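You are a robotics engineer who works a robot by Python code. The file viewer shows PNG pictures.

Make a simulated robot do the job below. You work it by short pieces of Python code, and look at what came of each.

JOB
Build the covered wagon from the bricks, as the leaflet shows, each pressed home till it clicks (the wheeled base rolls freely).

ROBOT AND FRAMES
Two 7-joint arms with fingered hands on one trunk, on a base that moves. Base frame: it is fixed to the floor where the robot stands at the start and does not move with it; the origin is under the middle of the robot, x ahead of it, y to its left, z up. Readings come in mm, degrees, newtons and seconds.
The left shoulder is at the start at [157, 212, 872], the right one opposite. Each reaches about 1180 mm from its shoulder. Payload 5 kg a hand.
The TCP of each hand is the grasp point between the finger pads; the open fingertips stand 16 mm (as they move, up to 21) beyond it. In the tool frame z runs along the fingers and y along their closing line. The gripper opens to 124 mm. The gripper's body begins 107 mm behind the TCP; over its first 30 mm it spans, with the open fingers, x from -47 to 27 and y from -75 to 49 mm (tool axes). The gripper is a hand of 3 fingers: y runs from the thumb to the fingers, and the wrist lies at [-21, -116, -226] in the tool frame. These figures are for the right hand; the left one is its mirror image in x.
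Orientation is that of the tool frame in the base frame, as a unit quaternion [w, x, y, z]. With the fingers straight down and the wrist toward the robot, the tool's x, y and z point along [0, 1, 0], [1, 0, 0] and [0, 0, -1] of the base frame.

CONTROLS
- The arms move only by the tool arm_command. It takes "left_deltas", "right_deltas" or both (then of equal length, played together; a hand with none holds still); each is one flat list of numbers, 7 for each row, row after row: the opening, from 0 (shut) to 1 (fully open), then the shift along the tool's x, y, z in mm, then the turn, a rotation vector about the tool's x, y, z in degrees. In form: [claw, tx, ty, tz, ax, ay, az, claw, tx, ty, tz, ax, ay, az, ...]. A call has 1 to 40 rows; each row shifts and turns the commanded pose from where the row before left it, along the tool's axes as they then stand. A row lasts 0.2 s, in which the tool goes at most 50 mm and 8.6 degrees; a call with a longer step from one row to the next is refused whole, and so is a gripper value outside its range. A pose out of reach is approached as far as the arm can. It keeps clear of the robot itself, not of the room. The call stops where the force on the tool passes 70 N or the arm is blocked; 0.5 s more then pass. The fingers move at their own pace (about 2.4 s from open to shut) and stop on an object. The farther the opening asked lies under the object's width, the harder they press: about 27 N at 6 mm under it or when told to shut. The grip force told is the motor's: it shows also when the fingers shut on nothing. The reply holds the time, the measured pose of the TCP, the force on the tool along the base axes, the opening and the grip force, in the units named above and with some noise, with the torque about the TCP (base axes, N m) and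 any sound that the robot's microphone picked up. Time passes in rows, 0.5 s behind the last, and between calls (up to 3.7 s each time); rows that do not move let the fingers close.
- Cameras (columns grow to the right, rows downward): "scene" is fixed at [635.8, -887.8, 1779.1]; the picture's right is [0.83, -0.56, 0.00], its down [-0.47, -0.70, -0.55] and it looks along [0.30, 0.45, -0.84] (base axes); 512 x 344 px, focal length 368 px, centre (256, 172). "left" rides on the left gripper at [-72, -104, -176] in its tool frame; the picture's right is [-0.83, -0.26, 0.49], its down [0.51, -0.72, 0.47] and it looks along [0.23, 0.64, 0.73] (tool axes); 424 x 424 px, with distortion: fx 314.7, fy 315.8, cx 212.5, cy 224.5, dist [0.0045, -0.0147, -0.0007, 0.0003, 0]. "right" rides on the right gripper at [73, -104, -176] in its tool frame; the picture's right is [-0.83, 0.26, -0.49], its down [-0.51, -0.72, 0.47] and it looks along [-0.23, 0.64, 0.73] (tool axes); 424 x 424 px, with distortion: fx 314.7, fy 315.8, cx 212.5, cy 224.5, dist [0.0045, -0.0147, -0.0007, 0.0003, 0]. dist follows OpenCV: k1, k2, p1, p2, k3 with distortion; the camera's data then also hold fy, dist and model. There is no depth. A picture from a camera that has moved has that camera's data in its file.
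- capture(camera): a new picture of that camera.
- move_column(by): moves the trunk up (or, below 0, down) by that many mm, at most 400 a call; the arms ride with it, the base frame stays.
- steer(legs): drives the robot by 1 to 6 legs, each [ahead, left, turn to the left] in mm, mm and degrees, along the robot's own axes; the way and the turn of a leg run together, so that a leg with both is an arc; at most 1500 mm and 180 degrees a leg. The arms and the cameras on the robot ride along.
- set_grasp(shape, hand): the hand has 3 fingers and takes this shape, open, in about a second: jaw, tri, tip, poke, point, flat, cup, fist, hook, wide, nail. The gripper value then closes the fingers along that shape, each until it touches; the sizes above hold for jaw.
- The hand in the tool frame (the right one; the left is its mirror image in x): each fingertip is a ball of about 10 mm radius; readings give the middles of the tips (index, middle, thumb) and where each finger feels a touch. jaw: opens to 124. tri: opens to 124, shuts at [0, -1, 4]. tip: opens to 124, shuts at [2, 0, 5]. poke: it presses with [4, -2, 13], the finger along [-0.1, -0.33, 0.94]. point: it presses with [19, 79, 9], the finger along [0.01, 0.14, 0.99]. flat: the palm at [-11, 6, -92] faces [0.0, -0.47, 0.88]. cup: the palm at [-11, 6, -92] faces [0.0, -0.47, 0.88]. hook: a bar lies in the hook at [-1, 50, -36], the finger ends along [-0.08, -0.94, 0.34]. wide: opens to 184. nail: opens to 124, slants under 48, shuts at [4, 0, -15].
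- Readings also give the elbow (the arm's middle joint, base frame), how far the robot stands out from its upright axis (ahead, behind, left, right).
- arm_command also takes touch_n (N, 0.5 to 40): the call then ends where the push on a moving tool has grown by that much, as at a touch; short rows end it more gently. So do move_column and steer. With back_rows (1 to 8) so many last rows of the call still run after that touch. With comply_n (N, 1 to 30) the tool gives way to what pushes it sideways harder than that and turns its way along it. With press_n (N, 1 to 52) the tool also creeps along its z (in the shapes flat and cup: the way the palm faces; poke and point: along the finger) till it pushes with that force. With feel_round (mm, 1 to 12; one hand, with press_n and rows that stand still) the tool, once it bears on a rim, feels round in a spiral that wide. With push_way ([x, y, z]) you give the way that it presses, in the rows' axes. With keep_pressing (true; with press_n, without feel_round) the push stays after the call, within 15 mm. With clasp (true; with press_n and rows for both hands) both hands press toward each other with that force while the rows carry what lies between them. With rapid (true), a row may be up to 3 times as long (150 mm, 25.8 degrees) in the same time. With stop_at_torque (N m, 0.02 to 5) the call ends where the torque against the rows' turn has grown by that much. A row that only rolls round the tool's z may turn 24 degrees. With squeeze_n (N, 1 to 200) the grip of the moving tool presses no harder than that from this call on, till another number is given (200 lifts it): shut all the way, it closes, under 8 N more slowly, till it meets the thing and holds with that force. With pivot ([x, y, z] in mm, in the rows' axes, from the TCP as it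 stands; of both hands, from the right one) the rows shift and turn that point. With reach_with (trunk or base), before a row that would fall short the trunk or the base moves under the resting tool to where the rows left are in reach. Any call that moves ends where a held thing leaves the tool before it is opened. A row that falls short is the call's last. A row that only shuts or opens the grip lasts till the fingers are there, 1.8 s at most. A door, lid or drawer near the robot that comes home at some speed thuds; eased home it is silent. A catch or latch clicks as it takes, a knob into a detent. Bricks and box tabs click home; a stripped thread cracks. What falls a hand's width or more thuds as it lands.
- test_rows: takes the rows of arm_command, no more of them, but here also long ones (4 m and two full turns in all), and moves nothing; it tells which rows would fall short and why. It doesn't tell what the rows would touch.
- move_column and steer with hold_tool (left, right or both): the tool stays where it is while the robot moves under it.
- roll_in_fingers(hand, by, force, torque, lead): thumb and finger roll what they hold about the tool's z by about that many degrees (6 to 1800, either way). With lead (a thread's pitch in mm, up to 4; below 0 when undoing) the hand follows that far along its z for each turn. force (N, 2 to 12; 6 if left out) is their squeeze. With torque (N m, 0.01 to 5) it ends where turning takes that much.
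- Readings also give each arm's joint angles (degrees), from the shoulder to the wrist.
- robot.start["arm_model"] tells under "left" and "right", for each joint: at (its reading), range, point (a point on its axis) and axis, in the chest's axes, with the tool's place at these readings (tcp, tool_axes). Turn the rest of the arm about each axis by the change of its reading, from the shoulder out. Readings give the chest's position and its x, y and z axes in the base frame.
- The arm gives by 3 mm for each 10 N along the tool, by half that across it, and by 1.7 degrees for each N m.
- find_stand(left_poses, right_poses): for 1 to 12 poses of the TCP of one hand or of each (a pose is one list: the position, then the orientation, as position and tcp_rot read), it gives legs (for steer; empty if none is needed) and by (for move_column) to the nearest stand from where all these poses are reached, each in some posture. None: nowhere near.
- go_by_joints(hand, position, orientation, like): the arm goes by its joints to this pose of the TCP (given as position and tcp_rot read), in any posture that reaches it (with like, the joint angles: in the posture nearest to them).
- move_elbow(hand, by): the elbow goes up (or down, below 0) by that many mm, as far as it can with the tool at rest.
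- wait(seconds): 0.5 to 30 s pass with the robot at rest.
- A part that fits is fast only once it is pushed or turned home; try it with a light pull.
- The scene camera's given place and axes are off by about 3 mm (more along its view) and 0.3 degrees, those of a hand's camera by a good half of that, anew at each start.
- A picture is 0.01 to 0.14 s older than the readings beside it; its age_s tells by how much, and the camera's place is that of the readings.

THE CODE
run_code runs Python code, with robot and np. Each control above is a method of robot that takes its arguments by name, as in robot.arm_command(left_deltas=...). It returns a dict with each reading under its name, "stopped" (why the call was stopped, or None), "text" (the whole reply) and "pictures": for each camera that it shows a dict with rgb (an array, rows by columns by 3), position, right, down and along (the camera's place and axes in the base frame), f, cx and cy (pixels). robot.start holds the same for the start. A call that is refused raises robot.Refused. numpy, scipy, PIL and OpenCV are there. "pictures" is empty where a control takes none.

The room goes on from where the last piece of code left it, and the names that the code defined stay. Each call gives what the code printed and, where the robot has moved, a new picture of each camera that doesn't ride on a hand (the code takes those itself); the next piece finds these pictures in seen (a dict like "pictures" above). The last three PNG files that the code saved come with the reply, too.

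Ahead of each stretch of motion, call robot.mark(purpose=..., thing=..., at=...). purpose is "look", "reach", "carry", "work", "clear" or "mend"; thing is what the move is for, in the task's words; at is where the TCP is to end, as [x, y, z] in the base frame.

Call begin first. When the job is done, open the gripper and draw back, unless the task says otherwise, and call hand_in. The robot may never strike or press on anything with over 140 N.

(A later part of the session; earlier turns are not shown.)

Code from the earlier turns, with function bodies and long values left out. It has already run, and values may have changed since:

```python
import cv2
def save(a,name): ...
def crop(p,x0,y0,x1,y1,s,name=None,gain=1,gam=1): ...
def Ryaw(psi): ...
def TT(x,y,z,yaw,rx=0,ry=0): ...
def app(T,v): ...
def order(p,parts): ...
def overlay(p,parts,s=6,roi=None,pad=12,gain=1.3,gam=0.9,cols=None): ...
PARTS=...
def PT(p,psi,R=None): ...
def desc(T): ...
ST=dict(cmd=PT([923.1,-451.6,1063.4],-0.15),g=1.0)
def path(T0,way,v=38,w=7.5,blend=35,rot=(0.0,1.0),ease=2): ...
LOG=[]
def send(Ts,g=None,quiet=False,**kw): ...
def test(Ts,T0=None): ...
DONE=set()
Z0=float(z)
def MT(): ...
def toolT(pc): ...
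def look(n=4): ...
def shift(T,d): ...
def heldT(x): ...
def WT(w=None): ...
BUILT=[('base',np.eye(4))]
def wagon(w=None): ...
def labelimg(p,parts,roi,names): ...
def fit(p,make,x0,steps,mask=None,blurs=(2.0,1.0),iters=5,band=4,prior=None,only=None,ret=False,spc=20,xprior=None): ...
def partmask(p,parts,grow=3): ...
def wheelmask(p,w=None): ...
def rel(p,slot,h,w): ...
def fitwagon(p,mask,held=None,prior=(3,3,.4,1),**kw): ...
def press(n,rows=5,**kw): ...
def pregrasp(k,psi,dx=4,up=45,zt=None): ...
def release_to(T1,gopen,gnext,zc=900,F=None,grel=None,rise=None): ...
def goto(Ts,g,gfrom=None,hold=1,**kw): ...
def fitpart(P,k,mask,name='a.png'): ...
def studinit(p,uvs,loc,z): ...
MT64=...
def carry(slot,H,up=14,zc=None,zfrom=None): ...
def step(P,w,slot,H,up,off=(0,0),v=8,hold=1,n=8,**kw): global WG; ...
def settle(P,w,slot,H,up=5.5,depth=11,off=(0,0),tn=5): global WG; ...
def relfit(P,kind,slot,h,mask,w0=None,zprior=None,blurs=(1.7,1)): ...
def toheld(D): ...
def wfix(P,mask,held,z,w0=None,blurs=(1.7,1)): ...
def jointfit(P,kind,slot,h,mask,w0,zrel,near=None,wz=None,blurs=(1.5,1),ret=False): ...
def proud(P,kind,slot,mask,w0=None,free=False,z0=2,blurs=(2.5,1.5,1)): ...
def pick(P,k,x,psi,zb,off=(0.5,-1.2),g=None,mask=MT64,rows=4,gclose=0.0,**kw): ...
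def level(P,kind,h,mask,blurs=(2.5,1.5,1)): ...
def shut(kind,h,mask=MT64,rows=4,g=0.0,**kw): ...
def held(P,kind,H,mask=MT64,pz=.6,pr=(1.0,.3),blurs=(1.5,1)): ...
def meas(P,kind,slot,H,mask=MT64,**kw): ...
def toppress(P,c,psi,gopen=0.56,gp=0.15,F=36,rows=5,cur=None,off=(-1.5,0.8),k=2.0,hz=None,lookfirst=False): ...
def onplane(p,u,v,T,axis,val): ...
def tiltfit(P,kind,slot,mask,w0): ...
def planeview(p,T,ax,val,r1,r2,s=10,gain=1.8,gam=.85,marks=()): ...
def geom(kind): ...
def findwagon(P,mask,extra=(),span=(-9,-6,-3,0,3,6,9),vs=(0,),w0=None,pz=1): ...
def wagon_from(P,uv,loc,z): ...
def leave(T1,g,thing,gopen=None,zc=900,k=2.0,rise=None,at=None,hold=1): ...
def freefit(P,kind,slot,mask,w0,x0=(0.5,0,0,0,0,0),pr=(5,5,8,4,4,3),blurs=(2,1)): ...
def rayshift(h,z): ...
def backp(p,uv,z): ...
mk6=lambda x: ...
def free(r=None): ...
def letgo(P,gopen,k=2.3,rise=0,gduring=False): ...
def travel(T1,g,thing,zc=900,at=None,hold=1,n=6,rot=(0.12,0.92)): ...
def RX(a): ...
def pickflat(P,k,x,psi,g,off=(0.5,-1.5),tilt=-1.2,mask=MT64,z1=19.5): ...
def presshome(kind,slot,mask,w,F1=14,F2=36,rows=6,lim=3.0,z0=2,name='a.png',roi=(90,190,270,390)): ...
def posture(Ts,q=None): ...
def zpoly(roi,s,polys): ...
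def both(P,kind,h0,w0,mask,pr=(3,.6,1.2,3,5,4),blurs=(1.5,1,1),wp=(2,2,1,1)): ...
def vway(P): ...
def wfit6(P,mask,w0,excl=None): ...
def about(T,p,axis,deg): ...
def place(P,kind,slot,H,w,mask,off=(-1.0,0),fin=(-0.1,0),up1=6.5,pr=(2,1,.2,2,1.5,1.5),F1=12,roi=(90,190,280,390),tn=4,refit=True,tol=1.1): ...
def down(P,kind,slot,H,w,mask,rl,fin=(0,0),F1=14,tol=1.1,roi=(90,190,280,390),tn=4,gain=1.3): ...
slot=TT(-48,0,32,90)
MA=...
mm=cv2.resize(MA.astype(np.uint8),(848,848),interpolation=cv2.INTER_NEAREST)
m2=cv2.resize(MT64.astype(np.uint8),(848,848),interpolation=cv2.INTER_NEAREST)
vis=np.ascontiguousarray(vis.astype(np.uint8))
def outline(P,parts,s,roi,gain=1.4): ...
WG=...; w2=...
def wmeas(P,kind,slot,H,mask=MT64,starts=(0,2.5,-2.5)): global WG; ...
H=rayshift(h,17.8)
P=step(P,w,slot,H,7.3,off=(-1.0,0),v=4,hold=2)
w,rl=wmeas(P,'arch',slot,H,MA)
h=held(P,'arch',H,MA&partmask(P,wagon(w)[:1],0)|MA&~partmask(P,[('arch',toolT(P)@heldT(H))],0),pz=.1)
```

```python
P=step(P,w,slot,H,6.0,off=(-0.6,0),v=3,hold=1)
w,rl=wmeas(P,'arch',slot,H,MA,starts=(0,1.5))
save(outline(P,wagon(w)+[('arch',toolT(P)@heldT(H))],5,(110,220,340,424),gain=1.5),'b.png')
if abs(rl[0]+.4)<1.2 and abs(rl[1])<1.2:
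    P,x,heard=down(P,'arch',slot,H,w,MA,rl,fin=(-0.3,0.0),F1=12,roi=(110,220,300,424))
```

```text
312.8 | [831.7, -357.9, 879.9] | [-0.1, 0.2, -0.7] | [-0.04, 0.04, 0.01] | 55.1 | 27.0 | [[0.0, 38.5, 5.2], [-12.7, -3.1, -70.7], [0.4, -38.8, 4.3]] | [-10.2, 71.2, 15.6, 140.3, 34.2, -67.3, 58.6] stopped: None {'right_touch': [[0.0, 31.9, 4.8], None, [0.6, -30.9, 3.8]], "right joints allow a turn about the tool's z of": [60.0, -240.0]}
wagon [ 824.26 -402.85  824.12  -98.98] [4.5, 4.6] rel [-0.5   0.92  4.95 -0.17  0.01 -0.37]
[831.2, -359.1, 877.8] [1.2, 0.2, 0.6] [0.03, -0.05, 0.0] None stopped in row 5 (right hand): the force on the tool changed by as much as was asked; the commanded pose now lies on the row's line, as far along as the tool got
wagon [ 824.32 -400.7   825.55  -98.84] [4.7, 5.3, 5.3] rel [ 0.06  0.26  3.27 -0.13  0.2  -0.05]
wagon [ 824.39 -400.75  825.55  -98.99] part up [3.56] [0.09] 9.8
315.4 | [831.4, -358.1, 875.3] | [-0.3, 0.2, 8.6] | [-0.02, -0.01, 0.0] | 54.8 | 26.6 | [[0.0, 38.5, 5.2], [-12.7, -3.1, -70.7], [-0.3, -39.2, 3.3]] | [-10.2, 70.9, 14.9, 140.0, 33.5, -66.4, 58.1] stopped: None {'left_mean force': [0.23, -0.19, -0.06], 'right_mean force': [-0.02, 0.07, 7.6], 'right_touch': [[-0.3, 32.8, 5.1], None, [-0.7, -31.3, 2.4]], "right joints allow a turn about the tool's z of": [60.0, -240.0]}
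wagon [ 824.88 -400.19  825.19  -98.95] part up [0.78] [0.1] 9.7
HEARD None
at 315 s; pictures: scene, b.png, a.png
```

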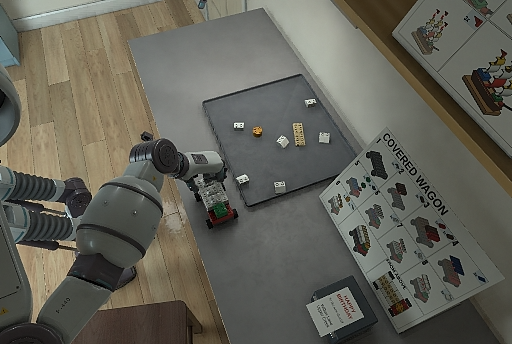

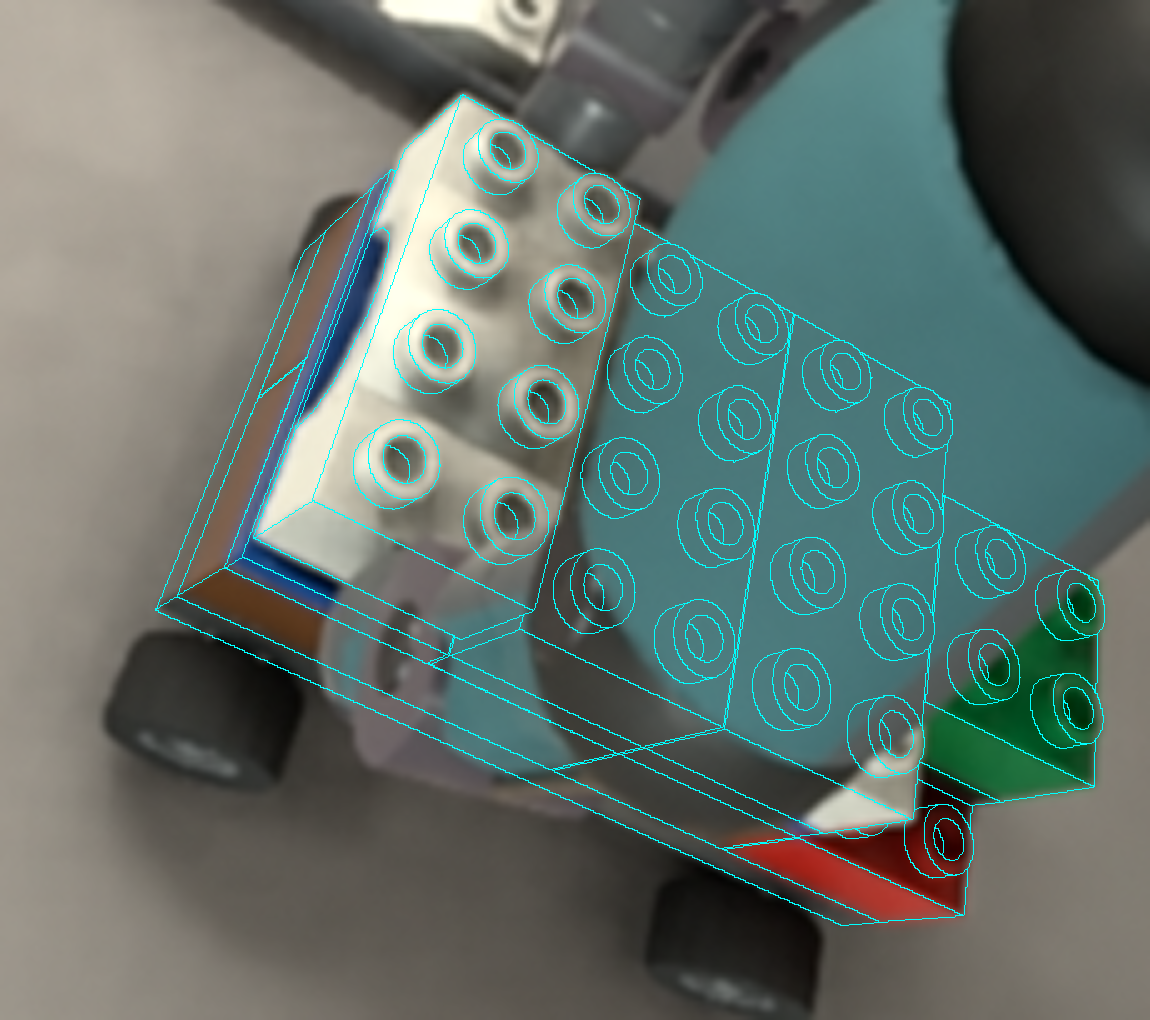

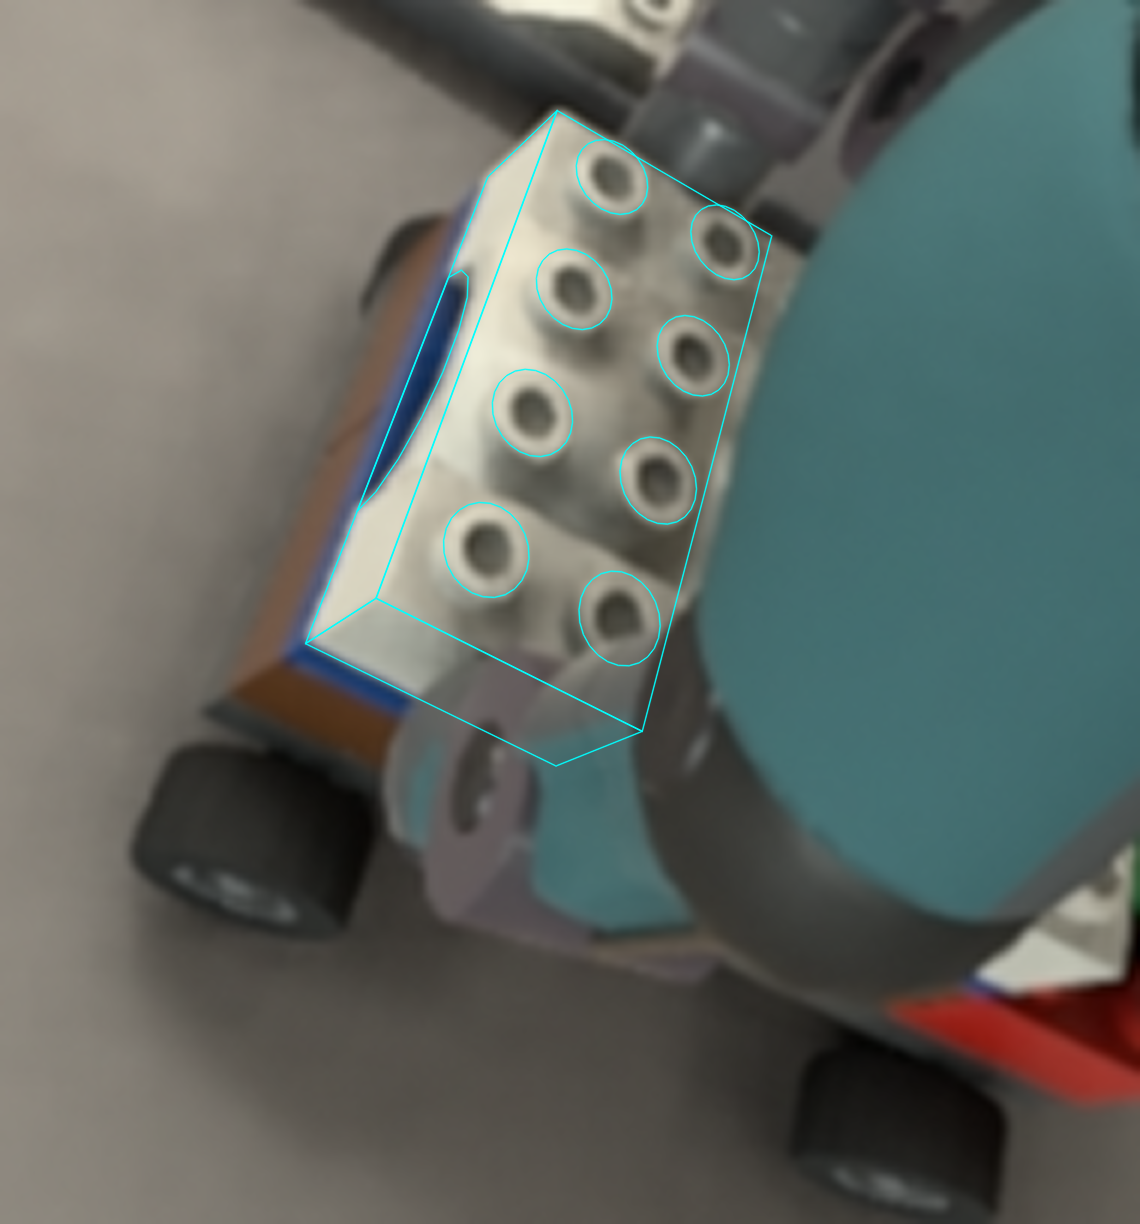

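```python
r=press(20,4); P=look(8); x=proud(P,'arch',slot,MA,x[:4],free=False,z0=0)
save(overlay(P,[('arch',WT(x[:4])@TT(0,0,x[4],0)@slot)],6,roi=(110,220,300,424),gain=1.3),'a.png')
```

```text
316.6 | [830.6, -357.2, 874.5] | [1.0, 0.7, 20.0] | [-0.01, -0.04, -0.03] | 54.9 | 27.0 | [[0.0, 38.5, 5.2], [-12.7, -3.1, -70.7], [-0.3, -39.2, 3.3]] | [-10.2, 70.7, 14.6, 139.9, 33.1, -66.1, 58.1] stopped: None {'left_mean force': [0.0, 0.22, 0.06], 'right_mean force': [-0.46, 0.23, 16.06], 'right_touch': [[-0.2, 31.8, 5.4], None, [0.0, -30.9, 2.8]], "right joints allow a turn about the tool's z of": [60.0, -240.0], 'heard': 'click'}
wagon [ 824.86 -401.05  825.08  -99.08] part up [-0.32] [0.1] 9.7
at 317 s; pictures: scene, a.png
```

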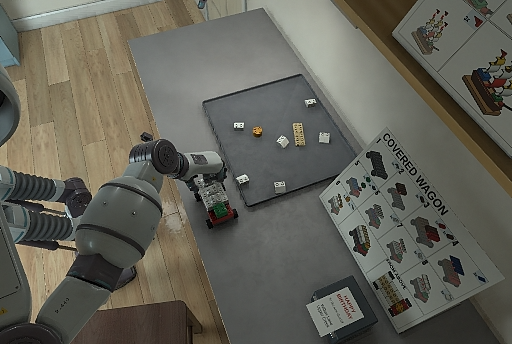

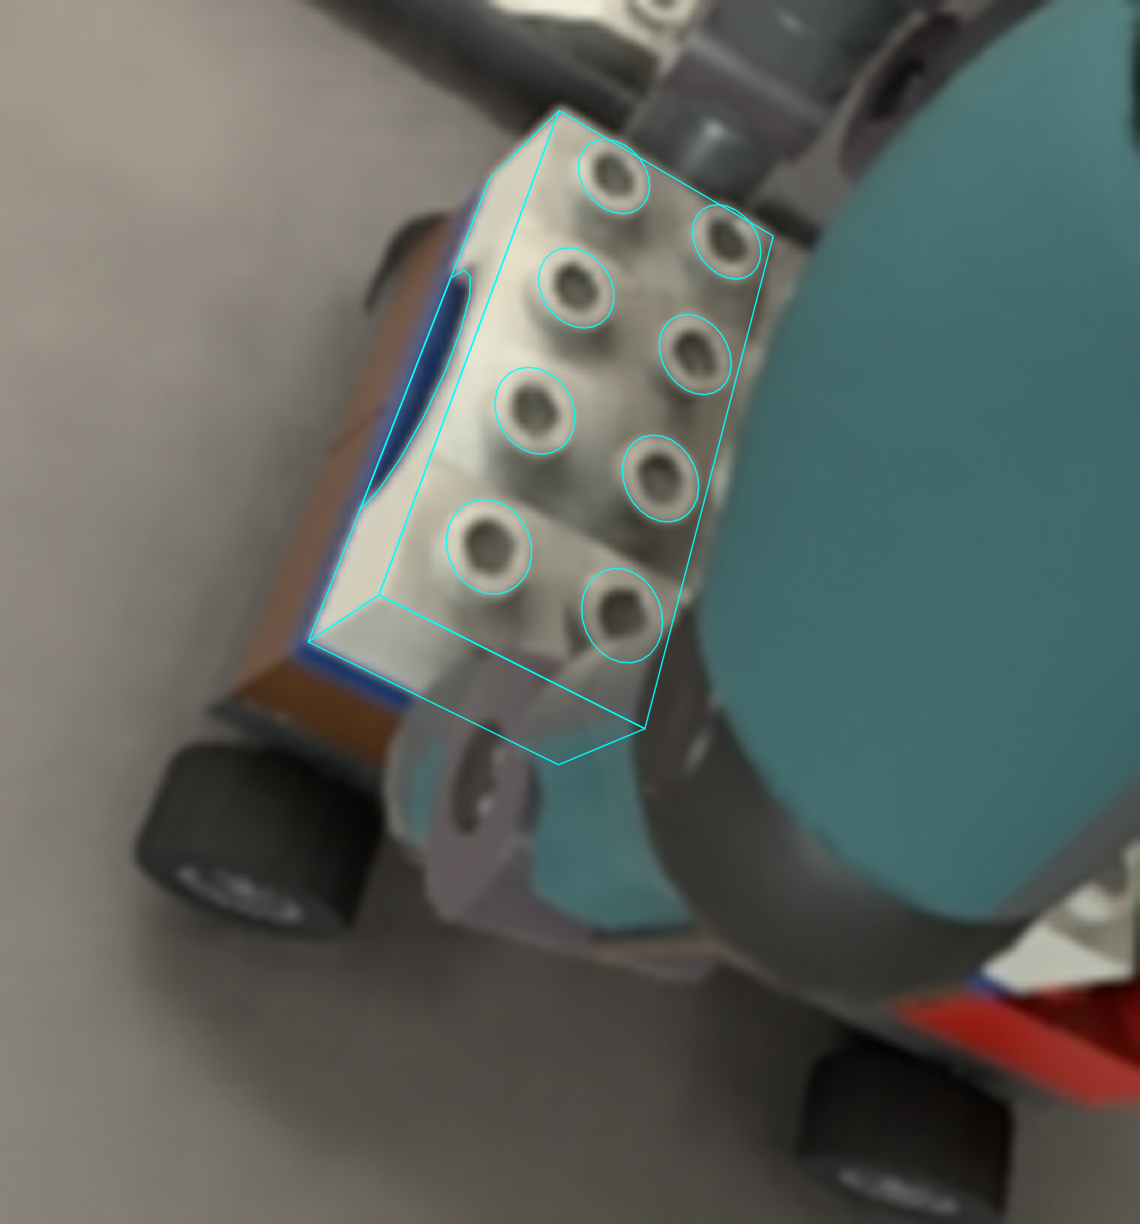

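```python
BUILT.append(('arch',slot)); DONE.add('arch3'); WG=x[:4].copy(); WG[2]=825.6
letgo(P,0.56,rise=0)
cur=ST['cmd'].copy(); r=send(path(cur,[shift(cur,[0,0,40])],v=25,ease=1),quiet=True); assert free() and r['stopped'] is None
r=robot.set_grasp(shape='nail',hand='right'); ST['r']=r; LOG.append(r); ST['g']=1.0
def slopeT(k,x=None): 
    v=PARTS[k][1:] if x is None else x; return TT(v[0],v[1],Z0,v[2])
def studgrip(k,psi,dz,x=None,off=(4,-0.5)):
    c=app(slopeT(k,x),np.array([-8,0,19.2])); return PT(c+[0,0,dz]-Ryaw(psi)@[off[0],off[1],0],psi)
T1=studgrip('s4',55,20); ST['thing']='white slope'
robot.mark(purpose="reach",thing='white slope',at=studgrip('s4',55,-5)[:3,3].round().tolist())
p0=ST['cmd'][:3,3]; p1=T1[:3,3]
Ts=path(ST['cmd'],[[p1[0],p1[1],905],T1],blend=40,rot=(0.0,.9)); print(test(Ts))
r=send(Ts+[Ts[-1]]*2,g=0.06,squeeze_n=5); P=look(8); print(desc(T1),desc(toolT(P)))
save(overlay(P,[('slope',slopeT('s4'))],6,roi=(120,190,300,390),gain=1.4),'a.png')
```

```text
letgo [829.9, -358.9, 873.1] [-1.2, -0.4, -0.6] 69.1 None None
every row is in reach
right fingertips at the last pose, as now bent (base frame): [[1084.0, -136.0, 837.0], [1055.0, -200.0, 899.0], [1004.0, -249.0, 840.0]]
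324.6 | [1046.5, -190.7, 842.2] | [-0.1, 0.3, -0.1] | [0.02, 0.0, -0.02] | 8.3 | 0.0 | [[6.4, 14.5, -14.0], [-13.6, -4.7, -56.0], [2.9, -15.2, -17.2]] | [-37.1, 144.8, 17.7, 104.3, 33.8, 7.5, 66.2] stopped: None {'left_mean force': [0.16, 0.08, -0.28], 'right_mean force': [0.12, 0.09, -0.24], "right joints allow a turn about the tool's z of": [160.0, -120.0]}
[1046.18 -187.51  843.45   55.      0.      0.  ] [1045.69 -189.16  841.6    55.01    0.28    0.27]
at 325 s; pictures: scene, a.png
```

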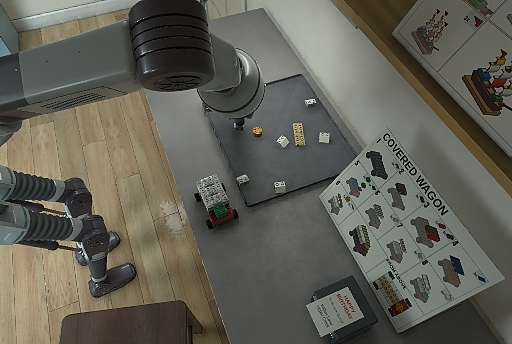

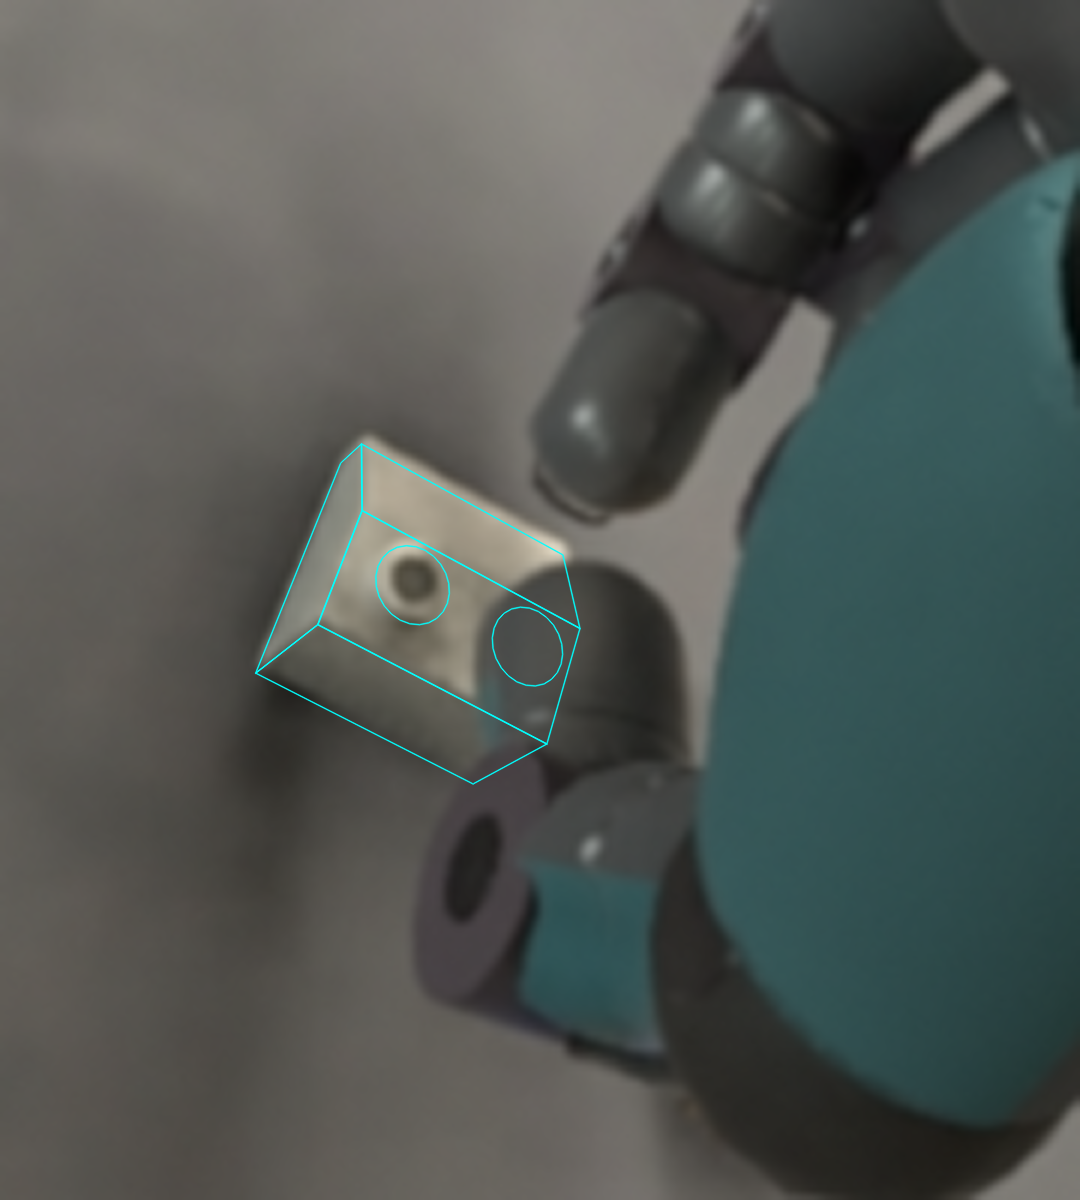

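```python
print(ST['r']['right_elbow'])
P=look(16)
def intool(P,uv,z):
    return np.ravel(onplane(P,uv[0],uv[1],toolT(P),2,z))
for q in [(537,485),(607,522)]:
    for z in (-4.5,-6): print(z,intool(P,(120+q[0]/6-.42,190+q[1]/6-.42),z).round(1))
MN08=MT64&zpoly((120,190),6,[[(520,420),(525,495),(605,535),(680,505),(750,390),(1080,0),(750,0),(570,300)],[(465,650),(495,580),(580,548),(660,570),(700,680),(740,500),(800,300),(1080,100),(1080,1200),(760,1200),(640,1100),(425,1010),(400,900),(465,740)]])
x=fitpart(P,'s4',MN08,None)
save(crop(P,195,250,250,305,18,gain=2.2),'b.png')
```

```text
[785.0, -447.6, 1430.0]
-4.5 [ 8.4  9.6 -4.5]
-6 [ 8.9  8.6 -6. ]
-4.5 [-1.1  9.9 -4.5]
-6 [-0.5  8.9 -6. ]
s4 [1047.2 -179.    55.4] -> [1048.   -178.04   56.3 ] [0.08 0.09 0.3 ] 7.3
at 325 s; pictures: b.png
```

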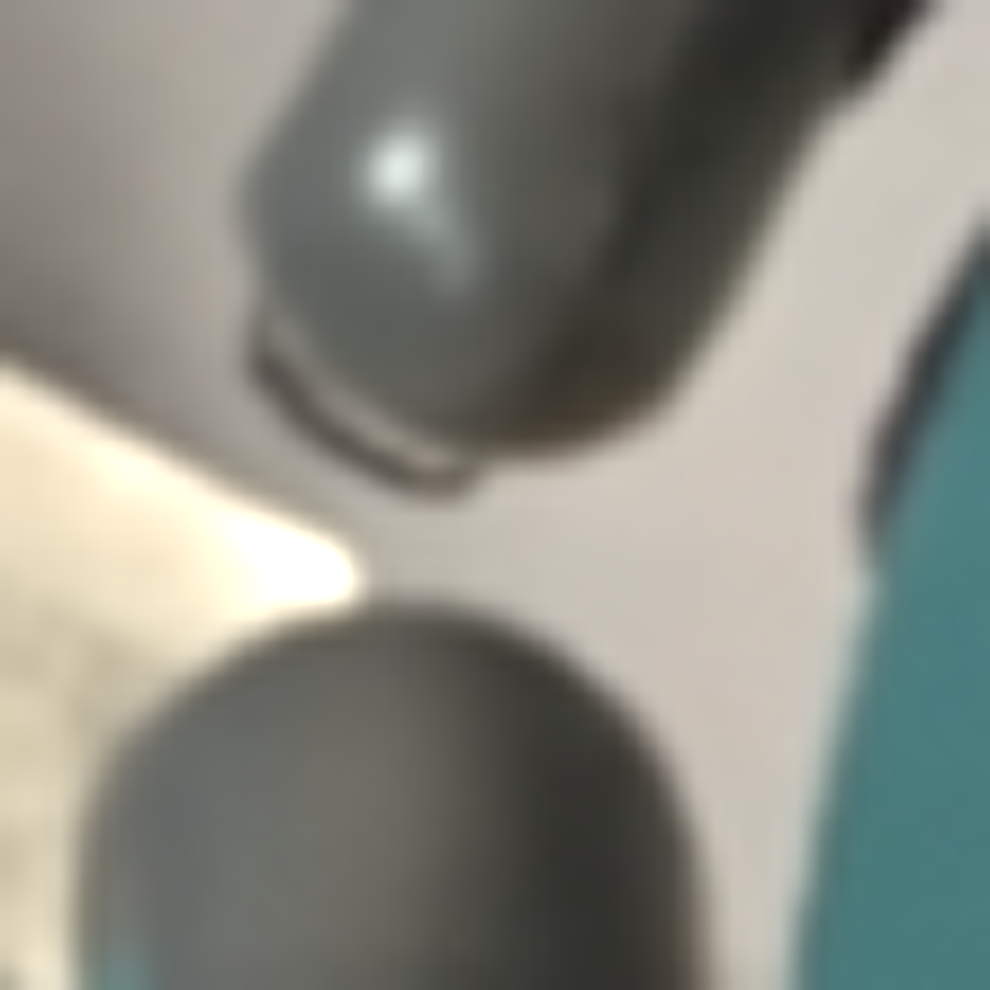

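```python
def studT(x,psi,dz,tilt,off=(3.7,0.2),zn=-5.0):
    """tool pose with the tool point (off,zn) dz over the middle of the slope's stud row at its top face"""
    c=app(TT(x[0],x[1],Z0,x[2]),np.array([-8,0,19.2+dz])); T=PT([0,0,0],psi)@RX(tilt); T[:3,3]=c-T[:3,:3]@[off[0],off[1],zn]; return T
def studloc(P,x):
    return (np.linalg.inv(toolT(P))@np.r_[app(TT(x[0],x[1],Z0,x[2]),np.array([-8,0,19.2])),1])[:3].round(2)
def fitslope(P,x0,mask,z0=None):
    zf=Z0+(toolT(P)[2,3]-P['read'][2,3])/2
    x,inf=fit(P,lambda x:[('slope',TT(*x))],[x0[0],x0[1],zf,x0[2]],[.25,.25,.25,.5],mask=mask,blurs=(2.5,1.5,1),iters=6,prior=[9,9,.02,9])
    x2,inf2=fit(P,lambda x:[('slope',TT(*x))],x,[.25,.25,.25,.5],mask=mask,blurs=(1,),iters=8,prior=[9,9,3,9])
    f=lambda x:(np.linalg.inv(toolT(P))@np.r_[app(TT(*x),np.array([-8,0,19.2])),1])[:3].round(2)
    print('slope',x.round(2),inf['rms'],'stud row in tool',f(x),'by scale',f(x2),inf2['sd'][2]); return x
PARTS['s4'][1:]=list(x); psi=float(x[2])
ST['cmd']=toolT(P); T1=studT(x,psi,8,-8)
r=send(path(ST['cmd'],[T1],v=8,w=4,ease=1)+[T1],g=0.015); P=look(10)
MN02=MN08&zpoly((120,190),6,[[(505,450),(505,520),(590,565),(670,530),(700,400),(560,330)],[(475,620),(505,555),(590,525),(680,550),(720,680),(470,740)]])
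xs=fitslope(P,x,MN02)
save(overlay(P,[('slope',TT(*xs))],9,roi=(160,220,270,340),gain=1.5),'a.png')
```

```text
326.1 | [1049.8, -187.5, 826.9] | [0.5, -0.3, 0.3] | [0.01, -0.01, -0.01] | 0.0 | 5.2 | [[6.5, 7.4, -13.8], [-13.7, -4.4, -66.2], [2.6, -8.8, -16.9]] | [-45.0, 133.9, 28.2, 103.6, 30.5, 7.0, 58.6] stopped: None {"right joints allow a turn about the tool's z of": [160.0, -360.0]}
slope [1048.83 -179.67  804.78   56.1 ] 7.7 stud row in tool [ 4.94 -1.44  3.78] by scale [ 5.5  -2.65  1.82] 0.24
at 326 s; pictures: scene, a.png
```

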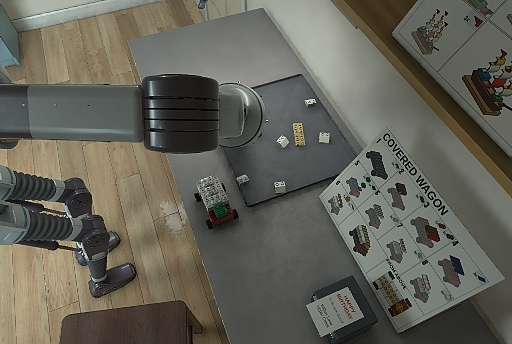

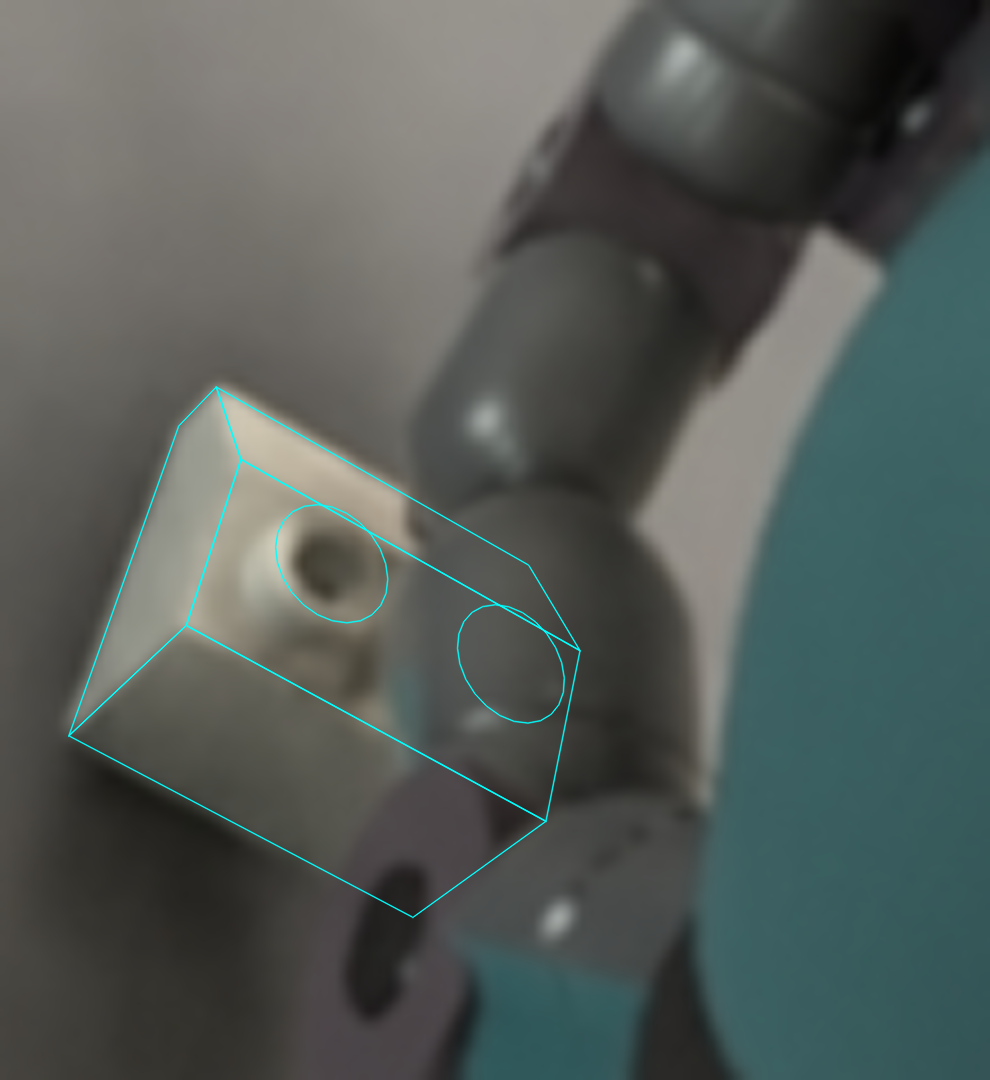

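```python
ST['cmd']=toolT(P); T1=ST['cmd']@TT(1.2,-1.0,0,0)
r=send([T1,shift(T1,[0,0,-1.5]),shift(T1,[0,0,-1.5])],g=0.036)
assert 3<r['right_grip_width']<8
T1=ST['cmd'].copy()
r=send([shift(T1,[0,0,-2*i]) for i in range(1,6)],touch_n=3.5); P=look(10)
xs=fitslope(P,xs[[0,1,3]],MN02)
save(overlay(P,[('slope',TT(*xs))],9,roi=(160,220,270,340),gain=1.5),'a.png')
```

```text
327.2 | [1046.2, -186.0, 826.5] | [0.0, -0.4, -0.2] | [0.03, 0.02, -0.03] | 5.1 | 0.0 | [[5.8, 13.1, -14.5], [-12.4, -4.5, -58.3], [2.7, -13.4, -16.7]] | [-45.2, 133.6, 28.4, 104.0, 30.4, 6.7, 58.4] stopped: None {"right joints allow a turn about the tool's z of": [160.0, -360.0]}
328.5 | [1046.0, -186.0, 822.9] | [-0.1, -0.9, 2.0] | [0.01, -0.01, 0.0] | 5.2 | 0.1 | [[5.8, 13.1, -14.5], [-13.0, -4.3, -57.3], [3.3, -12.7, -16.8]] | [-45.8, 133.6, 28.8, 103.7, 30.4, 6.6, 58.2] stopped: stopped in row 4 (right hand): the force on the tool changed by as much as was asked; the commanded pose now lies on the row's line, as far along as the tool got {'right_touch': [None, None, [-2.1, -4.8, -5.5]], "right joints allow a turn about the tool's z of": [160.0, -360.0], 'stopped in row 4 (right hand)': "the force on the tool changed by as much as was asked; the commanded pose now lies on the row's line, as far along as the tool got"}
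slope [1047.41 -177.37  803.81   56.03] 5.5 stud row in tool [ 2.45 -0.9  -1.13] by scale [ 2.64 -1.27 -1.7 ] 0.27
at 328 s; pictures: scene, a.png
```

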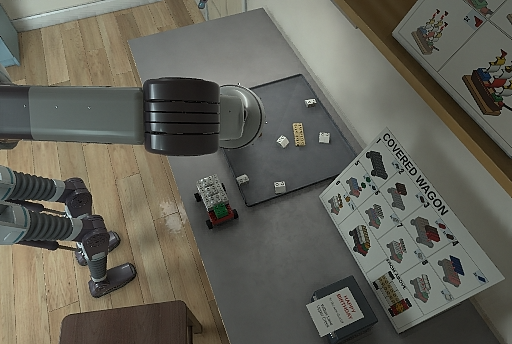

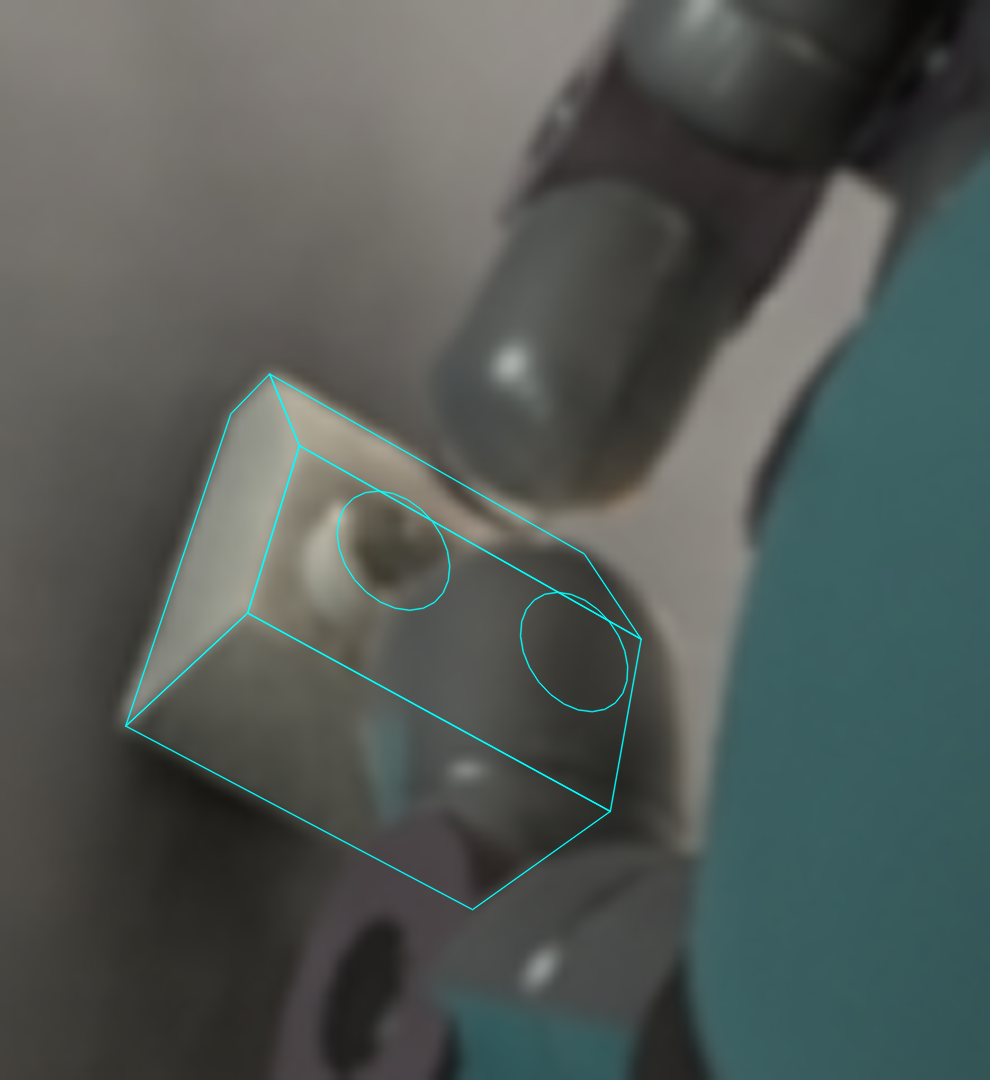

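```python
ST['cmd']=shift(toolT(P),[0,0,-0.8]); T1=shift(toolT(P),[0,0,1.0]); T2=T1@TT(-1.0,-1.9,0,0)
r=send([T1,T2,T2],quiet=True); P=look(10); xs=fitslope(P,xs[[0,1,3]],MN02)
r=send([shift(T2,[0,0,-2*i]) for i in range(1,6)],touch_n=3.5); P=look(10)
xs=fitslope(P,xs[[0,1,3]],MN02)
save(overlay(P,[('slope',TT(*xs))],9,roi=(160,220,270,340),gain=1.5),'a.png')
```

```text
slope [1047.69 -179.25  804.59   55.54] 8.4 stud row in tool [3.37 0.26 0.31] by scale [ 3.48 -0.31 -0.32] 0.38
330.4 | [1046.3, -187.5, 823.6] | [1.0, -0.1, 3.7] | [-0.02, 0.0, 0.0] | 5.5 | 0.0 | [[5.8, 13.1, -14.5], [-13.0, -4.3, -57.3], [3.1, -13.2, -16.2]] | [-45.5, 133.4, 28.5, 103.8, 30.3, 6.8, 58.1] stopped: stopped in row 3 (right hand): the force on the tool changed by as much as was asked; the commanded pose now lies on the row's line, as far along as the tool got {'right_touch': [None, None, [-2.5, -4.5, -6.1]], "right joints allow a turn about the tool's z of": [160.0, -360.0], 'stopped in row 3 (right hand)': "the force on the tool changed by as much as was asked; the commanded pose now lies on the row's line, as far along as the tool got"}
slope [1049.48 -177.27  804.5    55.9 ] 8.1 stud row in tool [2.4  3.52 0.9 ] by scale [ 2.92  1.97 -1.52] 0.58
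at 330 s; pictures: scene, a.png
```

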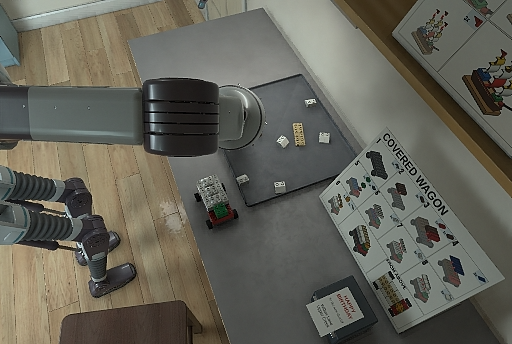

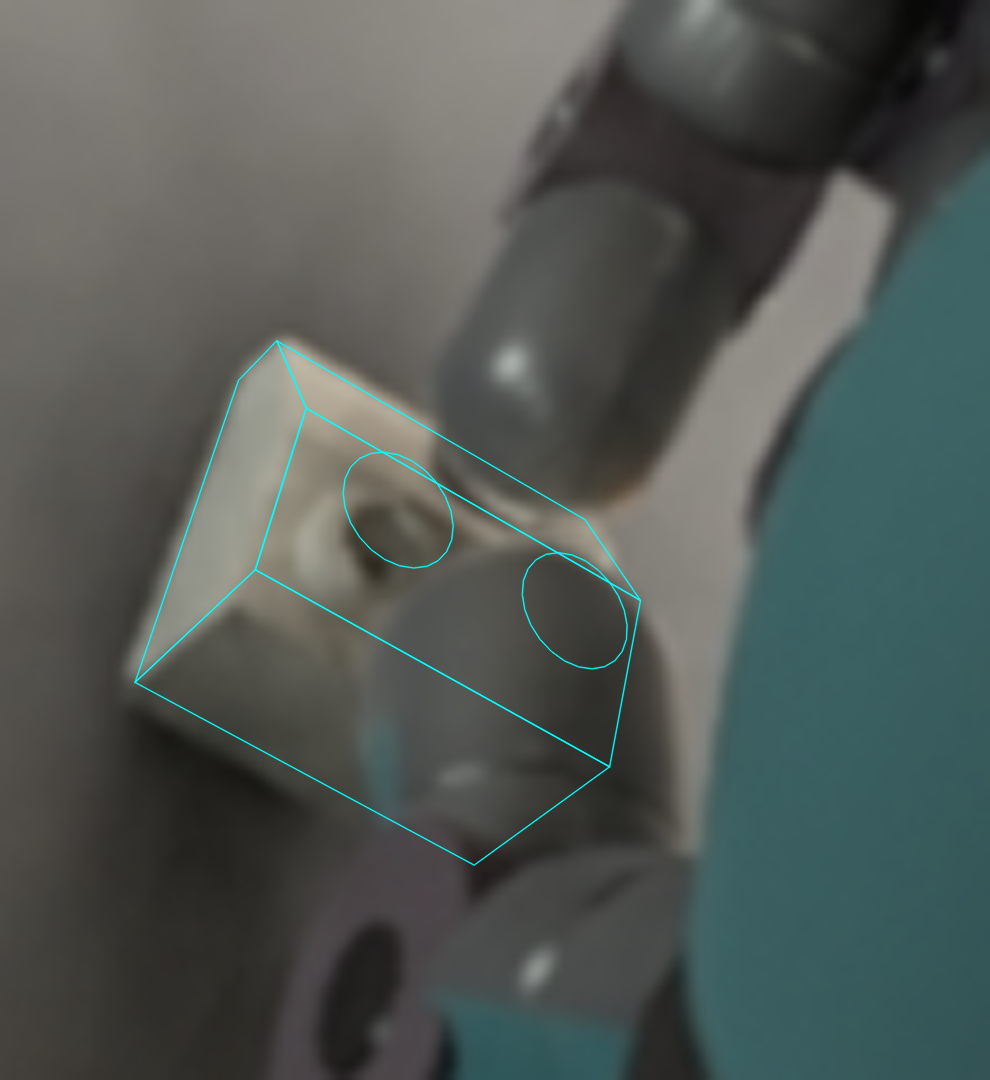

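```python
P=look(16)
mks=lambda x:[('slope',TT(x[0],x[1],x[2],x[3])@TT(0,0,0,0,x[4],x[5]))]
for ry in (0,-8):
    x6s,inf=fit(P,mks,[1048,-178.5,Z0+(2.2 if ry else 0),56,0,ry],[.25,.25,.25,.5,.8,.8],mask=MN02,blurs=(2,1.3,1),iters=8,prior=[5,5,1.5,5,4,10]); 
    print(x6s.round(2),inf['sd'],inf['rms'],(np.linalg.inv(toolT(P))@np.r_[app(mks(x6s)[0][1],np.array([-8,0,19.2])),1]).round(1))
save(np.hstack([overlay(P,mks(x6s),9,roi=(165,245,245,325),gain=1.9),crop(P,165,245,245,325,9,gain=2.2).astype(np.uint8)]),'a.png')
print(desc(toolT(P)),desc(P['read']))
```

```text
[1048.37 -177.86  805.26   55.28    1.16   -5.91] [0.21 0.21 0.36 0.25 0.51 0.3 ] 4.9 [2.7 0.5 0.6 1. ]
[1047.6  -178.27  806.38   55.54    0.85   -5.74] [0.31 0.28 0.45 0.22 0.43 0.3 ] 4.9 [ 3.2 -0.1 -0.6  1. ]
[1044.97 -188.23  824.1    56.12   -8.17   -0.26] [1046.3  -187.5   823.6    56.21   -8.26   -0.37]
at 330 s; pictures: a.png
```

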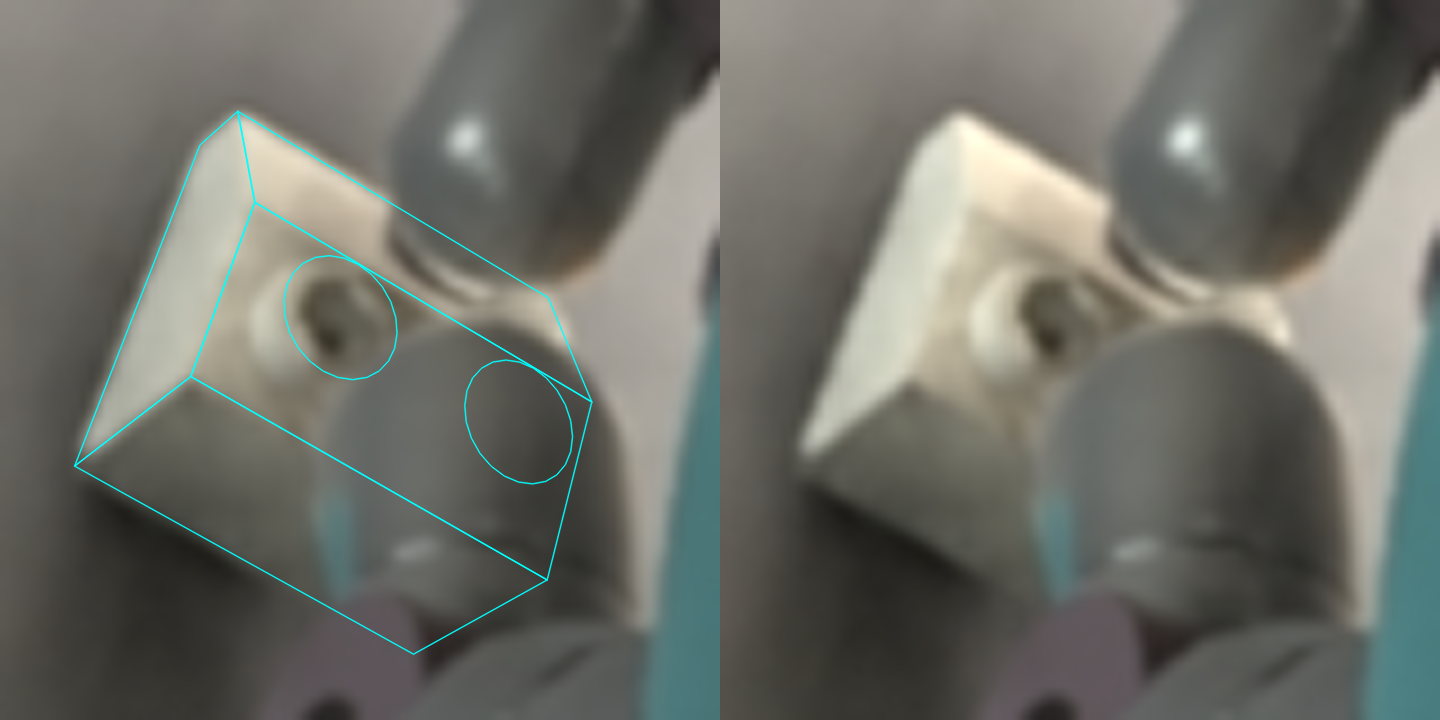

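```python
robot.mark(purpose="mend",thing='white slope',at=[1046,-189,819])
ST['cmd']=shift(toolT(P),[0,0,-1.4]); T1=shift(toolT(P),[0,0,2.5]); T2=T1@TT(-0.4,-0.8,0,0)
r=send([T1,T2,T2],g=[0.036,0.052,0.052]); P=look(10); xs=fitslope(P,[1047.7,-179,55.6],MN02)
save(overlay(P,[('slope',TT(*xs))],9,roi=(160,220,270,340),gain=1.5),'a.png')
```

```text
331.5 | [1046.4, -189.4, 825.6] | [-0.1, 0.1, -0.7] | [-0.01, 0.04, -0.03] | 6.8 | 0.0 | [[5.8, 13.1, -14.5], [-13.0, -4.3, -57.3], [2.6, -14.9, -16.3]] | [-45.0, 133.5, 28.1, 103.9, 30.4, 7.0, 58.3] stopped: None {"right joints allow a turn about the tool's z of": [160.0, -360.0]}
slope [1046.79 -181.06  804.67   56.11] 5.6 stud row in tool [ 4.39 -0.2   2.54] by scale [3.96 0.54 3.76] 0.29
at 331 s; pictures: scene, a.png
```

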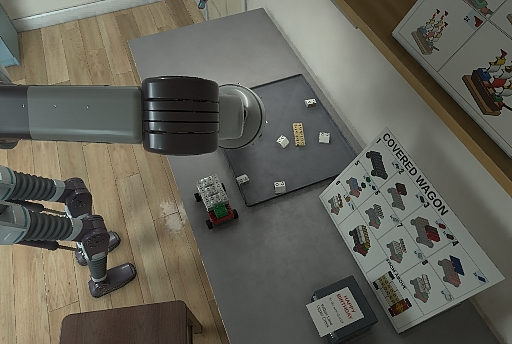

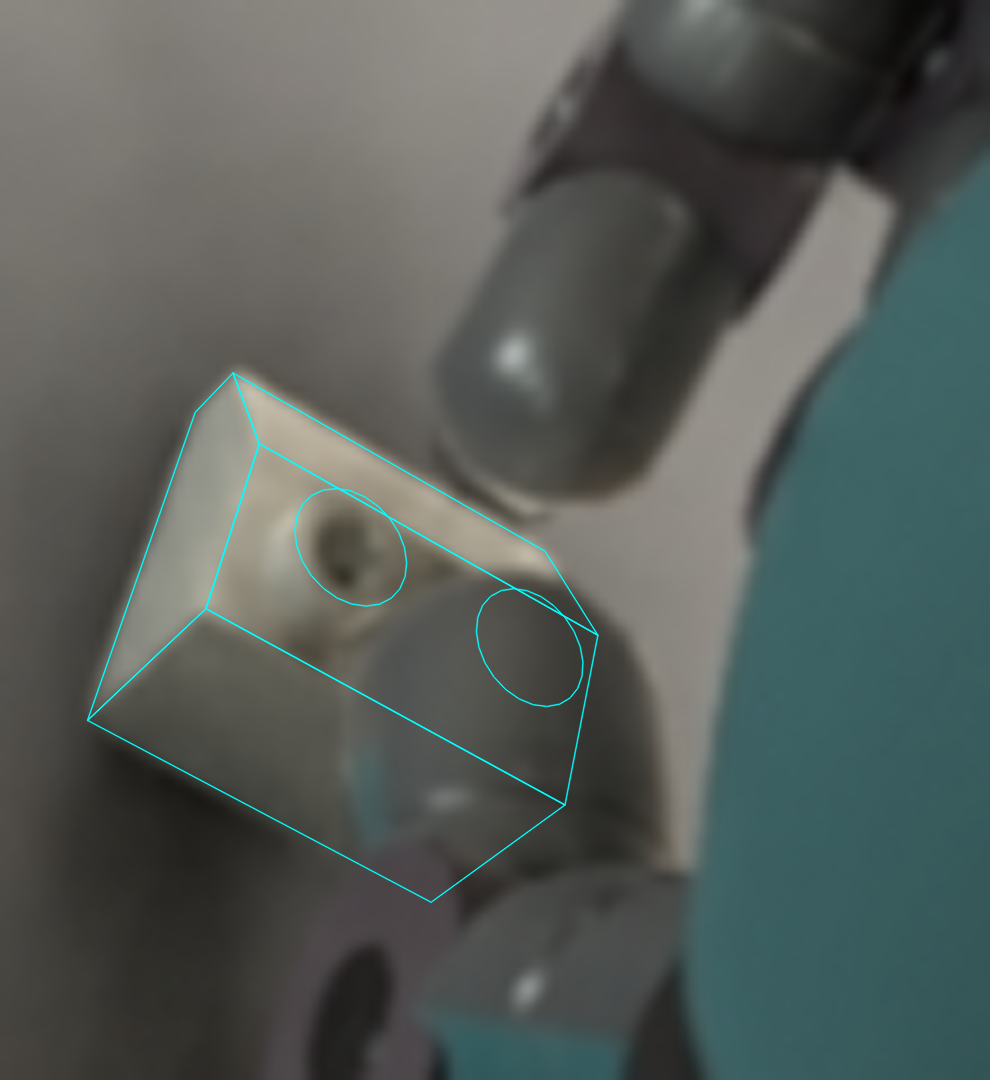

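```python
robot.mark(purpose="reach",thing='white slope',at=[1046,-189,818])
ST['cmd']=toolT(P); T2=ST['cmd']@TT(0.3,-0.3,0,0)
r=send([shift(T2,[0,0,-2*i]) for i in range(1,7)],touch_n=3.5); P=look(10)
xs=fitslope(P,xs[[0,1,3]],MN02)
save(overlay(P,[('slope',TT(*xs))],9,roi=(160,220,270,340),gain=1.5),'a.png')
```

```text
333.2 | [1045.8, -190.7, 819.2] | [0.4, -0.2, 0.7] | [0.0, -0.01, 0.01] | 7.0 | 0.2 | [[5.8, 14.2, -14.3], [-13.0, -4.3, -57.3], [3.3, -13.7, -17.4]] | [-46.1, 133.2, 28.8, 103.5, 30.3, 6.8, 57.8] stopped: stopped in row 6 (right hand): the force on the tool changed by as much as was asked; the commanded pose now lies on the row's line, as far along as the tool got {'right_touch': [None, None, [-2.9, -7.1, -6.0]], "right joints allow a turn about the tool's z of": [160.0, -360.0], 'stopped in row 6 (right hand)': "the force on the tool changed by as much as was asked; the commanded pose now lies on the row's line, as far along as the tool got"}
slope [1048.73 -181.29  804.08   55.65] 5.5 stud row in tool [ 4.11  1.73 -4.25] by scale [ 4.56  0.76 -5.85] 0.19
at 333 s; pictures: scene, a.png
```

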